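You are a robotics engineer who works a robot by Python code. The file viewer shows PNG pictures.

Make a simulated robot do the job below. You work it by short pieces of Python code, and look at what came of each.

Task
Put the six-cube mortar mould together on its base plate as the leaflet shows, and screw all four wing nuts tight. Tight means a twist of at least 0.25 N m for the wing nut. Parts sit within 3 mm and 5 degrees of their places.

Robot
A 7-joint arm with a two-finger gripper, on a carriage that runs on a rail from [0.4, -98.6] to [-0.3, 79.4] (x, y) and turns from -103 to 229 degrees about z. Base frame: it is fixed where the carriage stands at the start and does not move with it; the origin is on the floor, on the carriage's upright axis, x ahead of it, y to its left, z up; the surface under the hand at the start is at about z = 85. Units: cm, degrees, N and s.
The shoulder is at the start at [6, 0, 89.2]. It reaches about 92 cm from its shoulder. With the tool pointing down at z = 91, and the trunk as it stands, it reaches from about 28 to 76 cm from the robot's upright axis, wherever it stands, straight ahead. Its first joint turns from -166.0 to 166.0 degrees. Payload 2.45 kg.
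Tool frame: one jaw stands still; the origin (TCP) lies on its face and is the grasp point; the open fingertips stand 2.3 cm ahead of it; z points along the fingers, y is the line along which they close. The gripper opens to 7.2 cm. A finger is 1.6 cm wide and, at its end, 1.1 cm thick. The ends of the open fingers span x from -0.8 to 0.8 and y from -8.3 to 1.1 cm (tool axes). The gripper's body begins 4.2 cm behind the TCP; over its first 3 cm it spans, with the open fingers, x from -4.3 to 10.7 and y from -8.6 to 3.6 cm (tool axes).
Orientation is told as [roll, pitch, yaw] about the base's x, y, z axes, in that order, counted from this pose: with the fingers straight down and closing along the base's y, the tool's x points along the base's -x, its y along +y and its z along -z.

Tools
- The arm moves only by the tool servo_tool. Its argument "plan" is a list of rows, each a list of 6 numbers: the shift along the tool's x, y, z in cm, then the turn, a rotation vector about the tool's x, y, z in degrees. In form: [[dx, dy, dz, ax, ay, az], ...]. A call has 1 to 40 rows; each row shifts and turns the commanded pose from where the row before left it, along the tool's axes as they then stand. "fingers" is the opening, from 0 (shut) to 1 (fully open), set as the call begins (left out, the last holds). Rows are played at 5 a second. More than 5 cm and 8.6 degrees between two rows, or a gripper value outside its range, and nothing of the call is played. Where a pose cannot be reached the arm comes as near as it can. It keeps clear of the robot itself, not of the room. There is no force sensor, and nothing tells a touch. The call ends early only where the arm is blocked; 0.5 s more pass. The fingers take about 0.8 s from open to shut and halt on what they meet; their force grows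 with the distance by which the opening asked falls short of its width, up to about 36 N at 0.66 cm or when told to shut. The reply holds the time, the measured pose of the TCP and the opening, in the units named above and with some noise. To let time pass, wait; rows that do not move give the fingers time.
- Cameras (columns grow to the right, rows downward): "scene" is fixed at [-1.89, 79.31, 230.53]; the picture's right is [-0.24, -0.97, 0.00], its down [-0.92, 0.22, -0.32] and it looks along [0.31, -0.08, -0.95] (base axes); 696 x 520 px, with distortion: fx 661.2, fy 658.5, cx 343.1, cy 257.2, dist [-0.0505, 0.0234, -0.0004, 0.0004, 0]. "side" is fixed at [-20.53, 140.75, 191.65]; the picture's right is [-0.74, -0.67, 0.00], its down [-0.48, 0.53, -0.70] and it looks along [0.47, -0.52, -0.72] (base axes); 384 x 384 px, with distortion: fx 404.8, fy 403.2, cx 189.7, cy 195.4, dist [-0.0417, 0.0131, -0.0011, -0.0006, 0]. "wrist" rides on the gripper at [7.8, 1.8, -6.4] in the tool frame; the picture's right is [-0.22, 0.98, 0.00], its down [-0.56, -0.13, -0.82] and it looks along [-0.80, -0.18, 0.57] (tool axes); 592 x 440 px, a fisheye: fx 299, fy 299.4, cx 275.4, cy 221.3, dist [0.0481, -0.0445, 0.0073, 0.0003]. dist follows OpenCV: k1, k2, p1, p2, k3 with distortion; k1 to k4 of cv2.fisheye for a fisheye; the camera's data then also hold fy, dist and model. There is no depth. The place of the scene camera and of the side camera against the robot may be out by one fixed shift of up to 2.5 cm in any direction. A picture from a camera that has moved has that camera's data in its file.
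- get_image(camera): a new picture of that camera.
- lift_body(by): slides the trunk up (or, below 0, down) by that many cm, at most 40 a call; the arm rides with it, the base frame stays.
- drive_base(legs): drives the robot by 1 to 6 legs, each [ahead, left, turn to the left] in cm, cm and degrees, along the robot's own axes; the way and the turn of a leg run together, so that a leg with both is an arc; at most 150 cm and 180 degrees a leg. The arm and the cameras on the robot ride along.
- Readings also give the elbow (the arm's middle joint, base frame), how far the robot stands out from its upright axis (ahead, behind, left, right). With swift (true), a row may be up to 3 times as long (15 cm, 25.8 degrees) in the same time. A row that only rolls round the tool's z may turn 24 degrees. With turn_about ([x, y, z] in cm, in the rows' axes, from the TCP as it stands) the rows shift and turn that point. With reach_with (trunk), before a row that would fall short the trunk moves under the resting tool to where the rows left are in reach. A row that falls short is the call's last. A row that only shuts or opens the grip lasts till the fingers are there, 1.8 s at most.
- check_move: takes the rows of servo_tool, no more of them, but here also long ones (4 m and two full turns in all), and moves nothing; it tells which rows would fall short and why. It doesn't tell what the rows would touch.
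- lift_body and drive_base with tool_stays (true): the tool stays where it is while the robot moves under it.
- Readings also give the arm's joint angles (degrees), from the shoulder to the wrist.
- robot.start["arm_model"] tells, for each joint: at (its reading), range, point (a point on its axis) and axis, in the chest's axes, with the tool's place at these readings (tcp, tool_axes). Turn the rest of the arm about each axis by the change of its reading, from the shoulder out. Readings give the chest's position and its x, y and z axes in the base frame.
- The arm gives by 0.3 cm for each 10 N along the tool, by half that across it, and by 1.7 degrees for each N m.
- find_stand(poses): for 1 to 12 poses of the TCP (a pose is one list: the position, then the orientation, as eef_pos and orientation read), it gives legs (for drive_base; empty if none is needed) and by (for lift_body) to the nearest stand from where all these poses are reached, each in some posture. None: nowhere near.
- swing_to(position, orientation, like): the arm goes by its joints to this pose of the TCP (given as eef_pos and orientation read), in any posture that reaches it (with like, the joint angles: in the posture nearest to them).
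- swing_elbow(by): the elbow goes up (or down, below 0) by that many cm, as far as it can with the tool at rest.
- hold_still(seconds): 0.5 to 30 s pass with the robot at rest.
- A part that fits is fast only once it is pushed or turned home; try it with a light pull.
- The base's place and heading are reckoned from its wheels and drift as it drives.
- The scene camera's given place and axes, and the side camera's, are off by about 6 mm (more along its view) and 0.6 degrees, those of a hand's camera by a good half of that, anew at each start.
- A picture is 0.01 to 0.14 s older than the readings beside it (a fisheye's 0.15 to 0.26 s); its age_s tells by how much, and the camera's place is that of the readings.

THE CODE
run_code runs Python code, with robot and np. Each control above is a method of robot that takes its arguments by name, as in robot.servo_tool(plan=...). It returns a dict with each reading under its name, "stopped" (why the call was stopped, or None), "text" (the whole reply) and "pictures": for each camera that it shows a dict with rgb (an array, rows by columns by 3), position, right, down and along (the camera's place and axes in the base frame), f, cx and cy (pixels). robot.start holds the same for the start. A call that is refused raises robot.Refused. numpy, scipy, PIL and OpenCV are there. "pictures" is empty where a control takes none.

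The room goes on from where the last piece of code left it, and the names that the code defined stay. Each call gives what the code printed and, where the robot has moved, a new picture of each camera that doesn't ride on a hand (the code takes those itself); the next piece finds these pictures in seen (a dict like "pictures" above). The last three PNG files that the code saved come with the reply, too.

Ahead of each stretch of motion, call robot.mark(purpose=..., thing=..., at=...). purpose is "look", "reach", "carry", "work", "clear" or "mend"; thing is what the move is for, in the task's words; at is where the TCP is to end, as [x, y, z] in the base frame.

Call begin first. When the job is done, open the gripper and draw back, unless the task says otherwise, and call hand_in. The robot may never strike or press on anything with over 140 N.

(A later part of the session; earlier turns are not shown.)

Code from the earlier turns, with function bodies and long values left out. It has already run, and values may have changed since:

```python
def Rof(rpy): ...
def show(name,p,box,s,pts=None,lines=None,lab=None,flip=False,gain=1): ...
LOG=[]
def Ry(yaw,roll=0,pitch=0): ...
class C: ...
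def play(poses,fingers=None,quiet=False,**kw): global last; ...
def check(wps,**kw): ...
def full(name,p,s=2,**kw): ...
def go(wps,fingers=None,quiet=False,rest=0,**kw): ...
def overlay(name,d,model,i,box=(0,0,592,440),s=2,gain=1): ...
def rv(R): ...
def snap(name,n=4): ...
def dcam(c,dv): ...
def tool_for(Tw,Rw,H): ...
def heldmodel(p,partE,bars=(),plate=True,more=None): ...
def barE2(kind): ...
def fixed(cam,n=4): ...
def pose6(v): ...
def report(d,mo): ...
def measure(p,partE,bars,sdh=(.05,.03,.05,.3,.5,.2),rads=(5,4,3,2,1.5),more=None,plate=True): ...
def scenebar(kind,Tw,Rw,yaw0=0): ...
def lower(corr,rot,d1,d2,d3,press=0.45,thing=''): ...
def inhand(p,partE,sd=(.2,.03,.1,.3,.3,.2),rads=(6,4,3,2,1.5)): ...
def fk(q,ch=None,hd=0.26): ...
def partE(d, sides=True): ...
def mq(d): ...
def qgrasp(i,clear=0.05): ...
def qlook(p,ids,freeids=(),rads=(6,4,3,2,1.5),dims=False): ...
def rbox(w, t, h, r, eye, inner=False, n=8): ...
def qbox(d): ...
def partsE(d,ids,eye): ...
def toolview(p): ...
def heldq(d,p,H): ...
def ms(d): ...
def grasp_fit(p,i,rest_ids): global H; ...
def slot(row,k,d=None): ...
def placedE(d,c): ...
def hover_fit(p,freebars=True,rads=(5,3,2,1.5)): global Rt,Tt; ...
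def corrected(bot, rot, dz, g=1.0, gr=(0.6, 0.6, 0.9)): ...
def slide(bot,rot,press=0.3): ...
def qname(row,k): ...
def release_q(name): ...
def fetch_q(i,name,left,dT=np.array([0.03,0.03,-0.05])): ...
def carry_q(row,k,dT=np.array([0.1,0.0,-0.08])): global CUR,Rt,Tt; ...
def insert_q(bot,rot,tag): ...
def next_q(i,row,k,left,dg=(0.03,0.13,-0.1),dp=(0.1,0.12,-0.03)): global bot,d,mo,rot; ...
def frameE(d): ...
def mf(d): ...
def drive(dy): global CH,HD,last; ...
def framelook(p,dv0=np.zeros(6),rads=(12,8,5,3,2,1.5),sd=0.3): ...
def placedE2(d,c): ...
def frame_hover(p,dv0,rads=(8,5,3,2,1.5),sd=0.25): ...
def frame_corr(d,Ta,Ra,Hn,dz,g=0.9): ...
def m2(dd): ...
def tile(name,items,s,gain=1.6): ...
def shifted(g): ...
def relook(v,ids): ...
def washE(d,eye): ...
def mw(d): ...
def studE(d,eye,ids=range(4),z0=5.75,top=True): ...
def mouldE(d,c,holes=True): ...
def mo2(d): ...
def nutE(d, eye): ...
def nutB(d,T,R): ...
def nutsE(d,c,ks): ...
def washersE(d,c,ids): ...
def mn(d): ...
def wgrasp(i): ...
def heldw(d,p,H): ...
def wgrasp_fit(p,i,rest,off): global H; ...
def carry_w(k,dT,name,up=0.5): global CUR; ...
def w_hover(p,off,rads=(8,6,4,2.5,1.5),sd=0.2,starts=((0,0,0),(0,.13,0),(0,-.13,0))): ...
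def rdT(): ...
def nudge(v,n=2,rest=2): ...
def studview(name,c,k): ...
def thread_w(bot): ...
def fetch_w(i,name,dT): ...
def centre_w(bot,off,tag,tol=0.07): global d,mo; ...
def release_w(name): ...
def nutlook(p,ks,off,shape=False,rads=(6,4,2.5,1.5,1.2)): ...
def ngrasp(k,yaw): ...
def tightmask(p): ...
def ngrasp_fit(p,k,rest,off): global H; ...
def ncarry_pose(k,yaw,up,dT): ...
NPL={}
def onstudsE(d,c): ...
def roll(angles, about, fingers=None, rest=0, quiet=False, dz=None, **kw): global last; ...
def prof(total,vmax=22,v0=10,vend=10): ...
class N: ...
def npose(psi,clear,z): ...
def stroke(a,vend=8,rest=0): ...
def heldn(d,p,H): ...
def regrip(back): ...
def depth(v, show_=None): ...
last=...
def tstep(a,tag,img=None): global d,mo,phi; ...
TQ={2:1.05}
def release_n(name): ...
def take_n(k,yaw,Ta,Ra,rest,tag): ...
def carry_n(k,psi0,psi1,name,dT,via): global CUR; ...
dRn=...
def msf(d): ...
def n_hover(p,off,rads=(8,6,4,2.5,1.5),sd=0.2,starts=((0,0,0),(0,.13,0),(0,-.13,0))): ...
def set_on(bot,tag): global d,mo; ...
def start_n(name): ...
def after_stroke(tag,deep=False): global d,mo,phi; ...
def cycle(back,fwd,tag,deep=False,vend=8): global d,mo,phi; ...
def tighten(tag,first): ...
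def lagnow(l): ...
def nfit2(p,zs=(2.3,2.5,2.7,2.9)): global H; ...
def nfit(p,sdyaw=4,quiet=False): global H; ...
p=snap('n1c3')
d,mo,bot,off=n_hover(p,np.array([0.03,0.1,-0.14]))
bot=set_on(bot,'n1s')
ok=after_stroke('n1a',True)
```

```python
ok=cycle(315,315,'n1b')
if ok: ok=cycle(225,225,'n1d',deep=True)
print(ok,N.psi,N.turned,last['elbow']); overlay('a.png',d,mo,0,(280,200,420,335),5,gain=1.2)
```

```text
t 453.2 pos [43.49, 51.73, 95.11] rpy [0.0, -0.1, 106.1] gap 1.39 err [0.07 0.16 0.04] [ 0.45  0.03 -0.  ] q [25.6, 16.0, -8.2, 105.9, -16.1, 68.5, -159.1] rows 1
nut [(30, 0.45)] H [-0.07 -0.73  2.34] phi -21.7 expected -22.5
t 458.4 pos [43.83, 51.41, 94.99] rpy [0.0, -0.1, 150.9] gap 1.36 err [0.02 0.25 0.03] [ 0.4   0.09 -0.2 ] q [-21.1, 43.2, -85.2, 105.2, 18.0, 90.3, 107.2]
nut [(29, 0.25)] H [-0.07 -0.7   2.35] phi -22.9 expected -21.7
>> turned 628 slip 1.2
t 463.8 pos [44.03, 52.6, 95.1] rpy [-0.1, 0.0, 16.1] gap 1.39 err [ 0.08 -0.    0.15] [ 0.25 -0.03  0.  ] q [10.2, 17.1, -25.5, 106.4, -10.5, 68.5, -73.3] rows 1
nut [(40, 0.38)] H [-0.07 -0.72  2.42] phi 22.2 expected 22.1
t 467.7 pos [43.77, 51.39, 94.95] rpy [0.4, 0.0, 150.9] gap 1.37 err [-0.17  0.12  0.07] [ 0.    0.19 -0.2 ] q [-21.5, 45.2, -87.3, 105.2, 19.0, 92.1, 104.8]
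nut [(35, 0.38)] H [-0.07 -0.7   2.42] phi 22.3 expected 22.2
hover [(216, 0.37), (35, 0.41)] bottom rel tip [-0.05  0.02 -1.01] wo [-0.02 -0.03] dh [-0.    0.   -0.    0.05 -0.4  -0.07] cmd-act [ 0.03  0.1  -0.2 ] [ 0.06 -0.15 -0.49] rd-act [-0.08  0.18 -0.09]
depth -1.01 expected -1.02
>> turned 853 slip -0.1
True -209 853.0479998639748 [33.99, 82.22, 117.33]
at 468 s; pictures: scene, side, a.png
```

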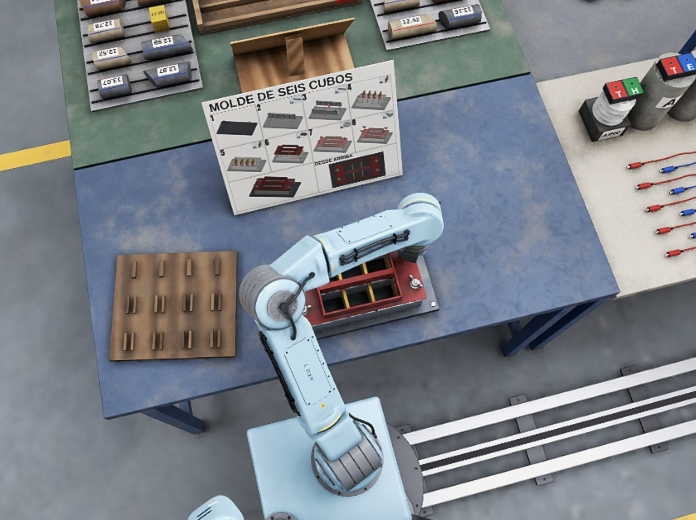

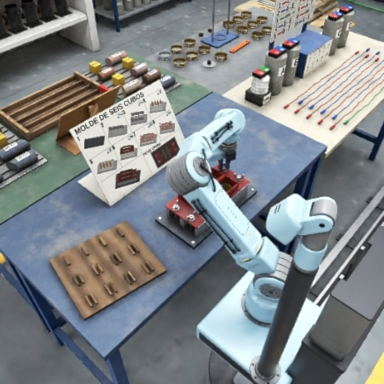

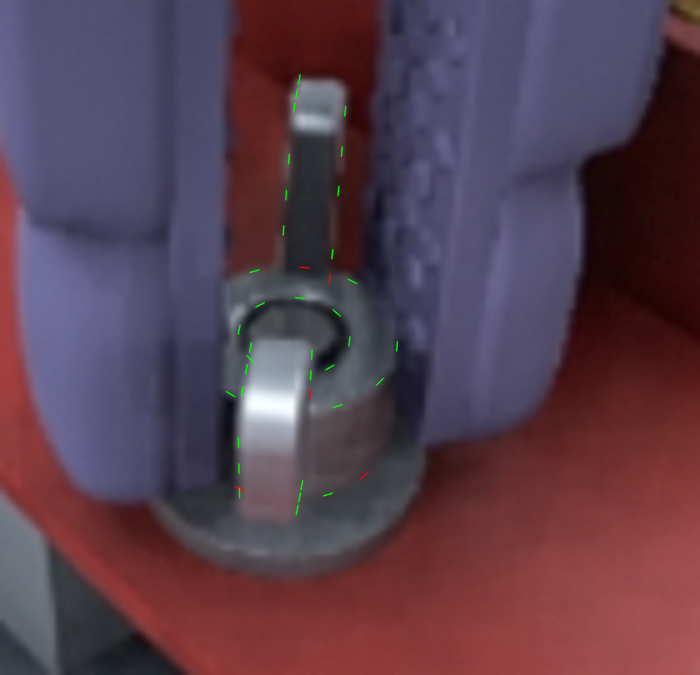

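```python
print(last["joints allow a turn about the tool's z of"])
print(robot.check_move(plan=[[0,0,0,0,0,15]]*4)['text'])
```

```text
[130.0, -330.0]
every row is in reach
at 468 s; pictures: scene, side
```

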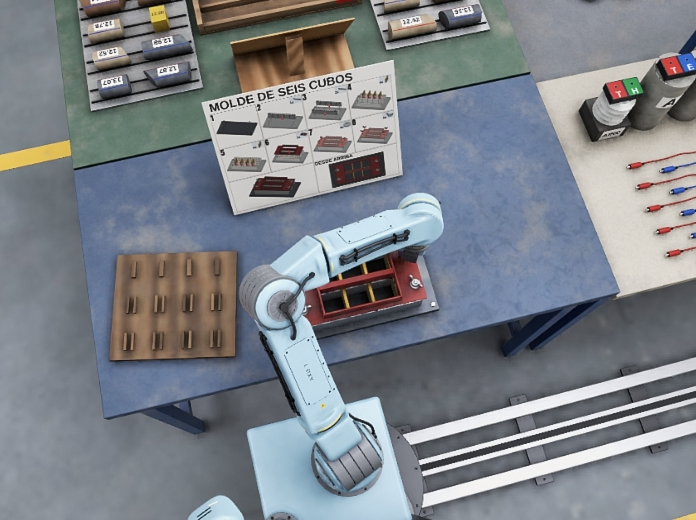

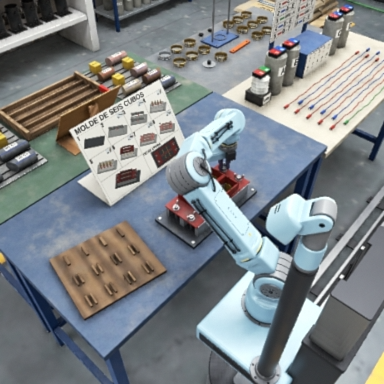

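```python
ok=cycle(315,360,'n1e',deep=True)
print(ok,N.psi,N.turned,last['elbow']); overlay('a.png',d,mo,0,(280,200,420,335),5,gain=1.2)
```

```text
t 474.0 pos [43.46, 51.92, 95.03] rpy [0.0, 0.3, 106.0] gap 1.39 err [-0.    0.28  0.22] [ 0.06 -0.08 -0.1 ] q [22.5, 15.9, -11.5, 106.7, -15.0, 67.4, -159.3] rows 1
nut [(30, 0.37)] H [ 0.08 -0.75  2.49] phi -22.3 expected -22.7
t 479.9 pos [43.47, 51.87, 94.93] rpy [-0.1, -0.1, 106.1] gap 1.39 err [0.01 0.23 0.24] [ 0.47 -0.07  0.  ] q [-21.0, 59.2, -101.1, 106.5, 21.5, 110.7, 129.9]
nut [(29, 0.42)] H [ 0.1  -0.74  2.51] phi -23.0 expected -22.3
hover [(145, 0.33), (29, 0.42)] bottom rel tip [ 0.02  0.04 -1.15] wo [-0.01 -0.02] dh [-0.    0.    0.    0.01 -0.03 -0.07] cmd-act [-0.04 -0.08 -0.34] [-0.33  0.16 -0.06] rd-act [-0.06  0.12 -0.09]
depth -1.15 expected -1.14
>> turned 1213 slip 0.6
True -254 1212.8404500690667 [38.75, 83.78, 110.84]
at 480 s; pictures: scene, side, a.png
```

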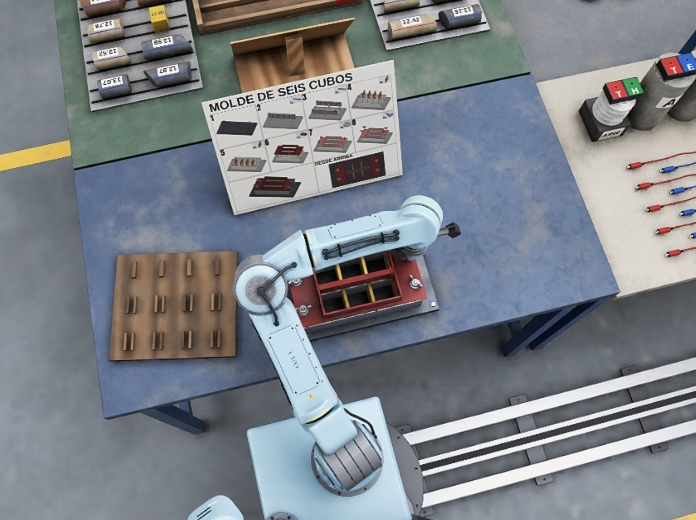

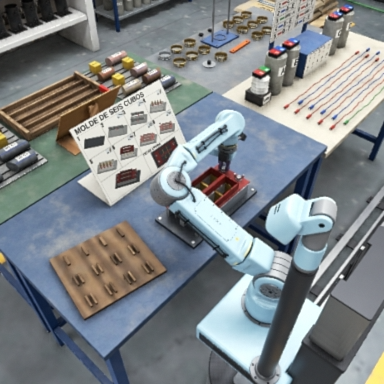

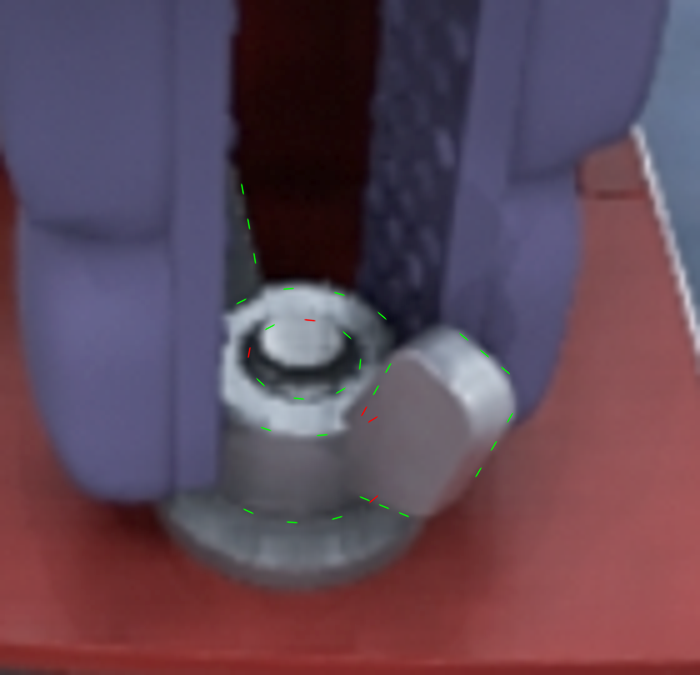

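```python
ok=cycle(360,215,'n1f',deep=True)
print(ok,N.psi,N.turned,last['elbow'])
print([round(float(rv(Rof(L['orientation'])@L['cR'].T)[2]+rv(fk(L['joint angles'],CH,HD)[1]@L['cR'].T)[2])/2,2) for L in LOG[-12:]])
overlay('a.png',d,mo,0,(280,200,420,335),5,gain=1.2)
```

```text
t 486.5 pos [43.37, 51.97, 94.84] rpy [-0.1, 0.4, 106.4] gap 1.41 err [-0.11  0.4   0.27] [-0.01 -0.21  0.3 ] q [19.1, 16.3, -15.8, 106.9, -13.3, 67.2, -161.0] rows 1
nut [(30, 0.28)] H [ 0.05 -0.75  2.46] phi -23.0 expected -23.0
t 490.4 pos [44.77, 51.64, 94.63] rpy [-0.1, -0.2, -108.9] gap 1.41 err [-0.15  0.19  0.13] [ 0.19  0.16 -0.  ] q [-15.2, 30.5, -65.7, 104.2, 8.5, 77.3, 27.0]
nut [(27, 0.27)] H [ 0.04 -0.74  2.47] phi -23.7 expected -23.0
hover [(99, 0.32), (27, 0.25)] bottom rel tip [-0.08 -0.04 -1.32] wo [ 0. -0.] dh [ 0.    0.    0.   -0.01  0.02 -0.02] cmd-act [ 0.09 -0.03 -0.33] [-0.16 -0.22 -0.24] rd-act [-0.06  0.13 -0.13]
depth -1.32 expected -1.22
>> turned 1427 slip 0.7
True -109 1427.1145409062683 [28.08, 77.59, 123.22]
[0.02, 0.02, -0.24, 0.03, 0.03, -0.16, -0.07, -0.0, 0.04, 0.15, 0.27, 0.04]
at 490 s; pictures: scene, side, a.png
```

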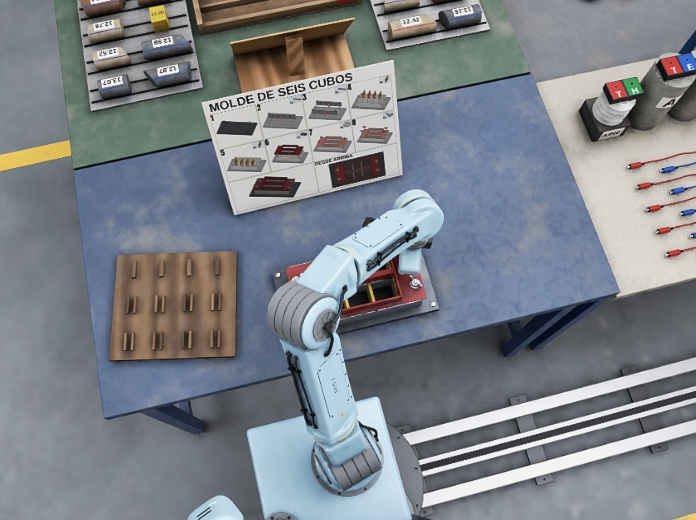

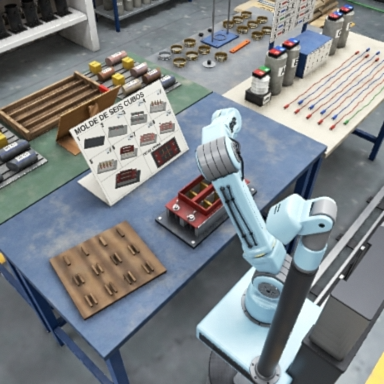

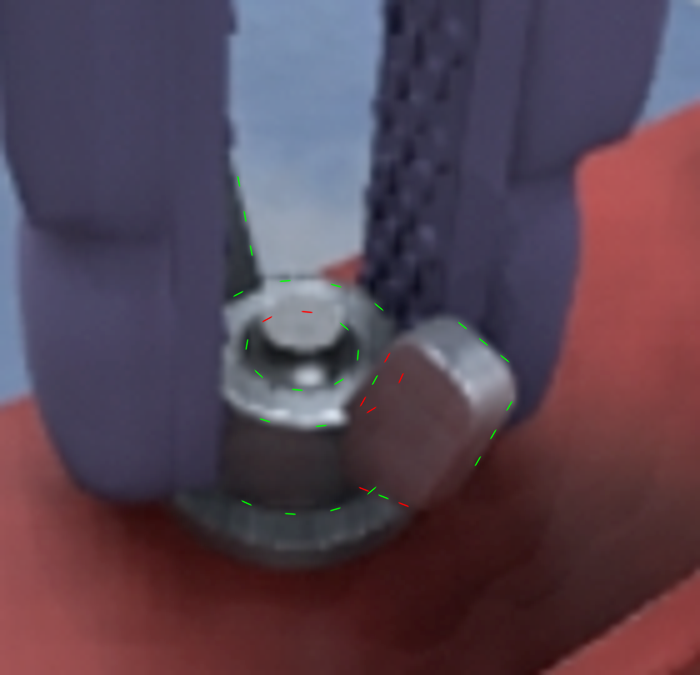

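```python
BASE=0.02; res=tighten('n1t',[32,14]); print('give',res,'torque ~',res/1.7 if res else None)
```

```text
nut [(28, 0.34)] H [ 0.06 -0.74  2.47] phi -27.1 expected -23.7
>> psi -141 turned 1456 nut moved 28.5 of 32 yaw lag 0.2 by joints 0.45 gap 1.41 err [-0.21  0.13  0.2 ] j7 48.9
nut [(28, 0.26)] H [ 0.05 -0.75  2.44] phi -33.7 expected -27.1
>> psi -155 turned 1463 nut moved 7.4 of 14 yaw lag 0.6 by joints 0.6 gap 1.42 err [-0.09  0.16  0.28] j7 58.4
nut [(29, 0.25)] H [ 0.04 -0.76  2.4 ] phi -35.0 expected -33.7
>> psi -165 turned 1472 nut moved 8.7 of 10 yaw lag 1.0 by joints 1.05 gap 1.5 err [0.   0.27 0.32] j7 65.0
give 1.003765294067994 torque ~ 0.590450172981173
at 494 s; pictures: scene, side, a.png
```

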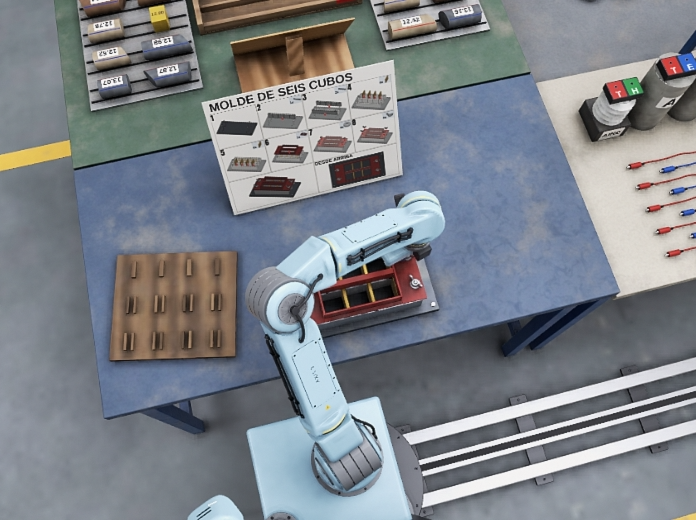

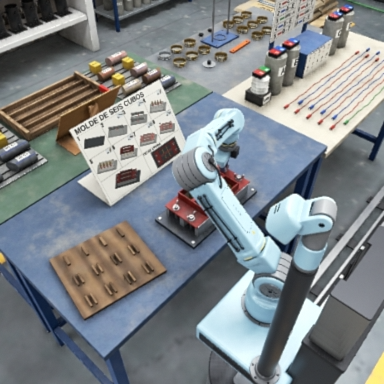

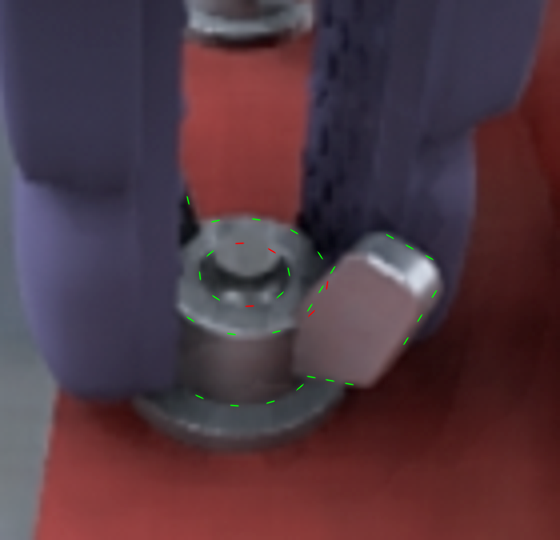

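```python
NPL[0]=N.theta; TQ[0]=res
end=np.array([38.,36.,111.]); Rend=dRn@Ry(-100)
ps=release_n('fourth wing nut'); robot.mark(purpose='clear',thing='fourth wing nut',at=end.tolist())
t,R=ps[-1]; ps+=[(t+[0,0,1.8],R),(t+[0,0,3.8],R)]
check([(t+[0,0,3.8],R),(end,Rend)])
play(ps,fingers=0.38)
go([(C.T+[-0.5,-2,4.5],dRn@Ry(-150)),(end,Rend)],fingers=1.0,blend=2.0,rest=1)
print(last['elbow'],TQ)
p=snap('final'); full('a.png',p)
```

```text
every row is in reach
t 496.7 pos [44.27, 50.74, 100.66] rpy [0.2, 0.2, -161.9] gap 2.69 err [-0.27  0.08  0.36] [ 0.22 -0.25  0.  ] q [-20.0, 36.7, -83.0, 97.4, 8.3, 95.6, 64.9] rows 6
t 499.0 pos [37.87, 36.15, 111.15] rpy [-0.2, 0.2, -99.9] gap 7.21 err [-0.13  0.15  0.15] [ 0.58  0.16 -0.  ] q [19.2, 27.2, -53.3, 70.0, -16.0, 113.7, -5.0] rows 10
[24.31, 65.05, 124.26] {2: 1.05, 1: 1.14, 3: np.float64(1.0013888763288563), 0: np.float64(1.003765294067994)}
at 499 s; pictures: scene, side, a.png
```

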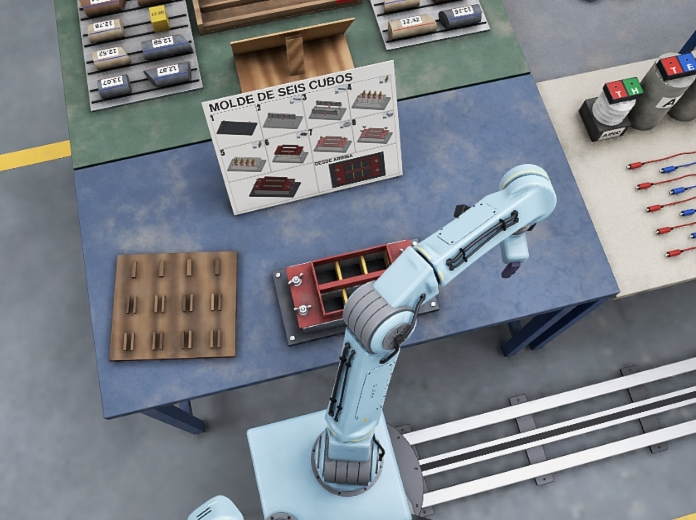

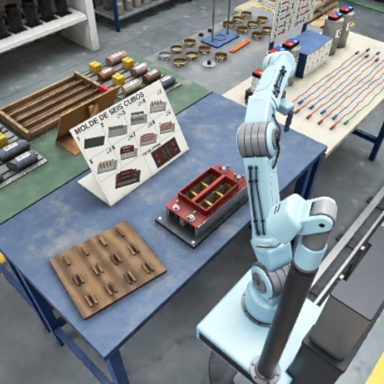

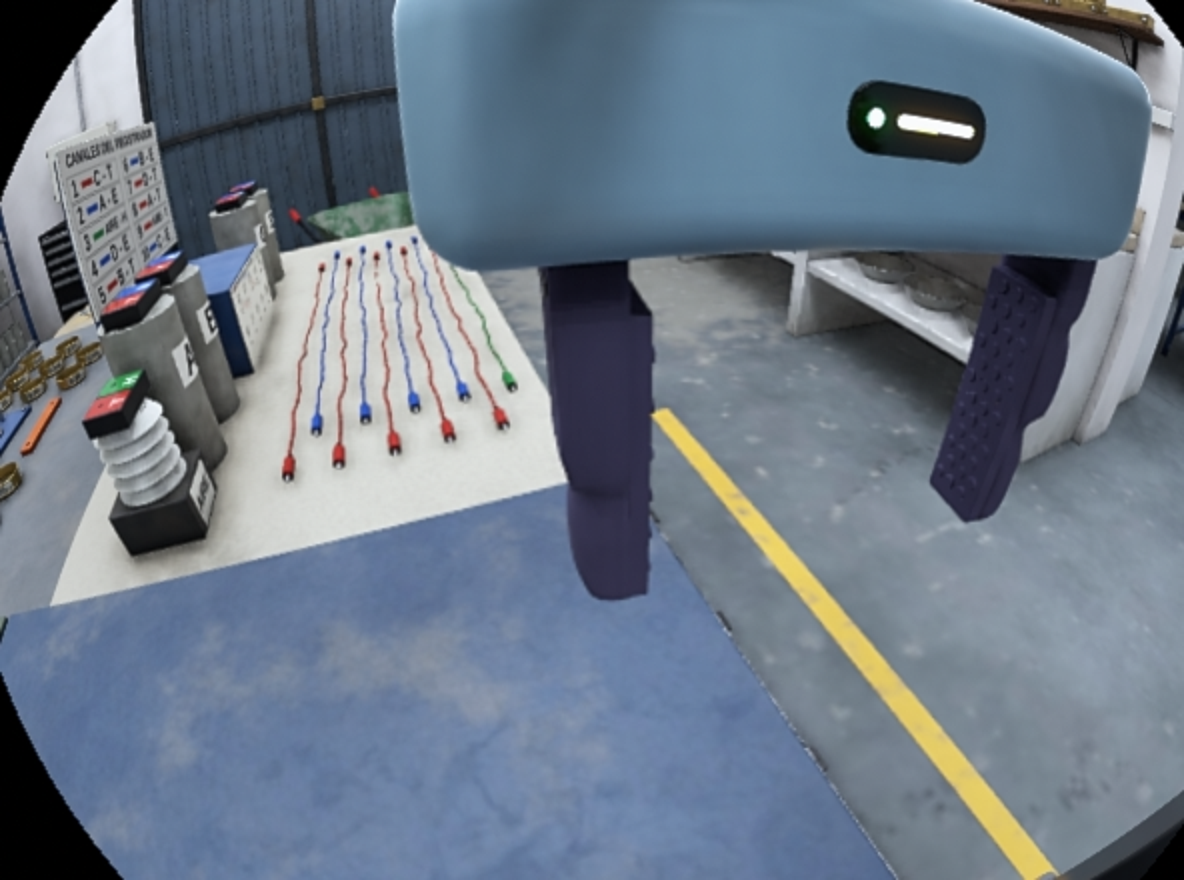

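```python
from PIL import Image
def avg(cam,n=6): return np.mean([robot.get_image(camera=cam)['pictures'][cam]['rgb'].astype(float) for _ in range(n)],0).astype(np.uint8)
s=avg('side'); sc=avg('scene')
Image.fromarray(s[150:260,145:270]).resize((1000,880),Image.BICUBIC).save('a.png')
s0=robot.start['pictures']['scene']['rgb']
Image.fromarray(np.hstack([s0,sc])).save('b.png')
Image.fromarray(sc[55:360,190:450]).resize((1040,1220),Image.BICUBIC).save('c.png')
```

```text
at 499 s; pictures: a.png, b.png, c.png
```

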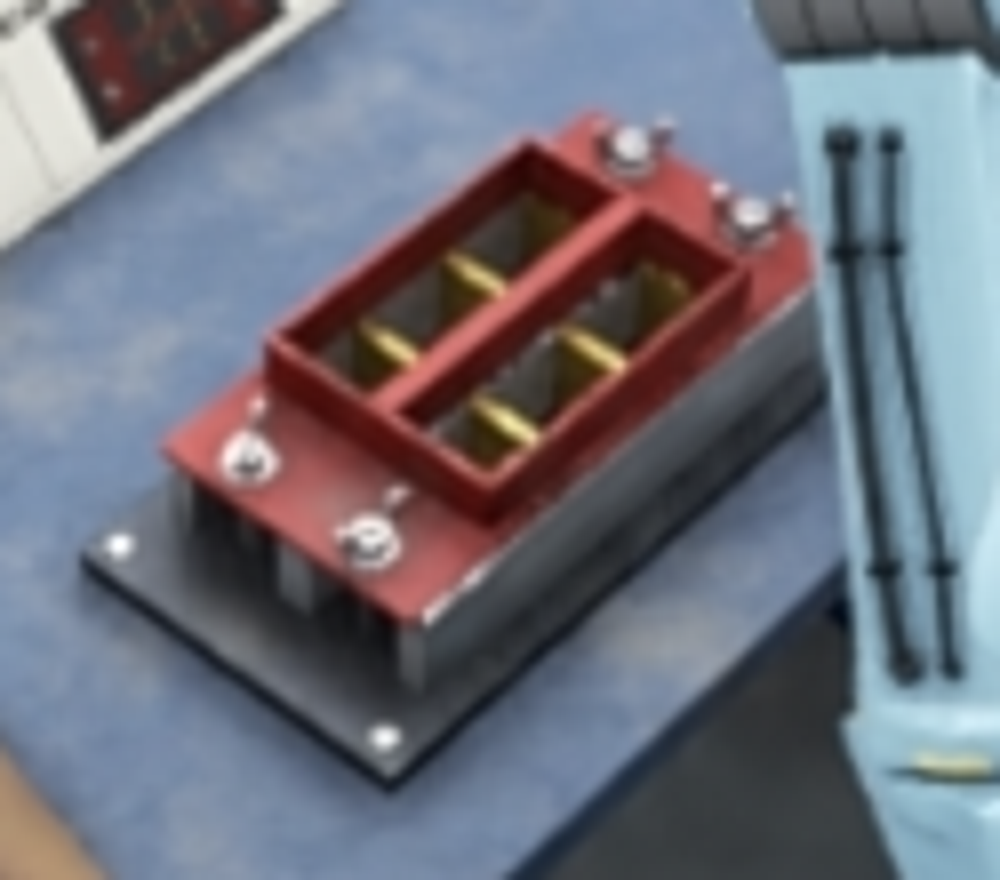

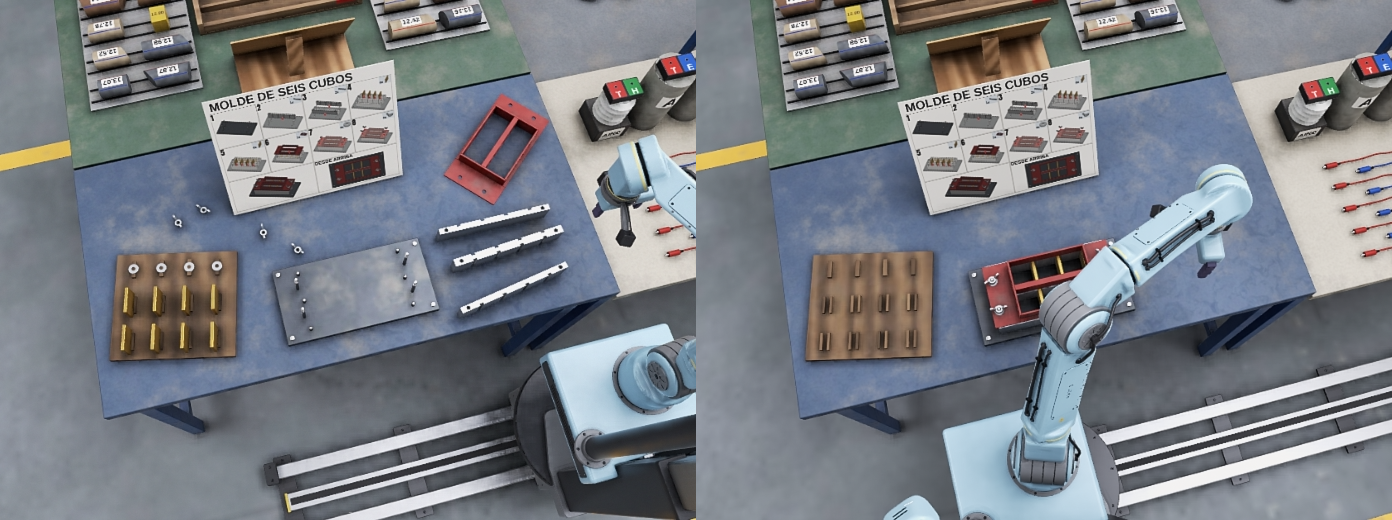

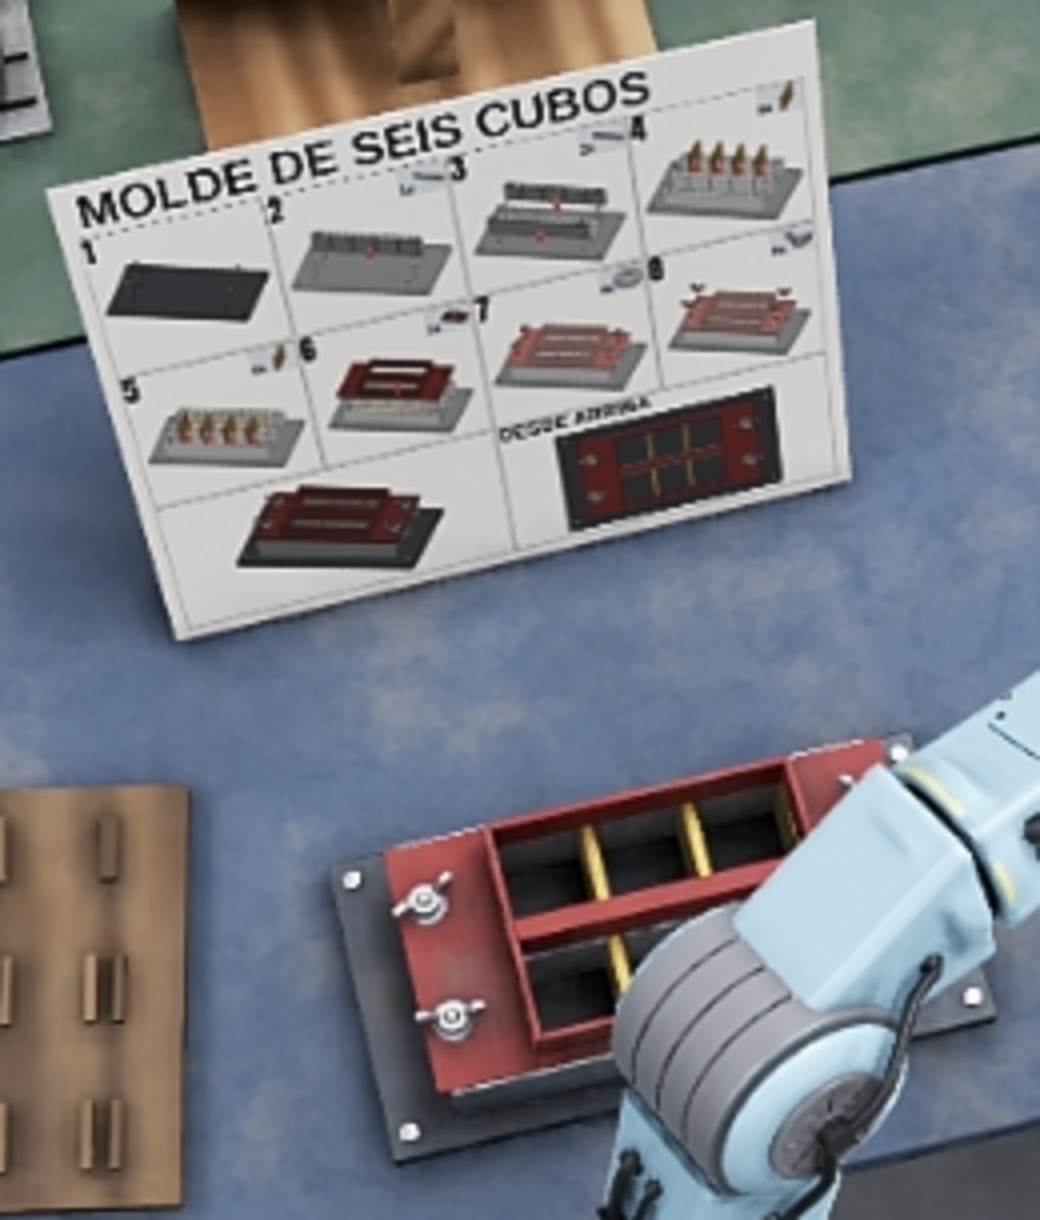

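Request:
hand_in()

```text
Handed in.
```

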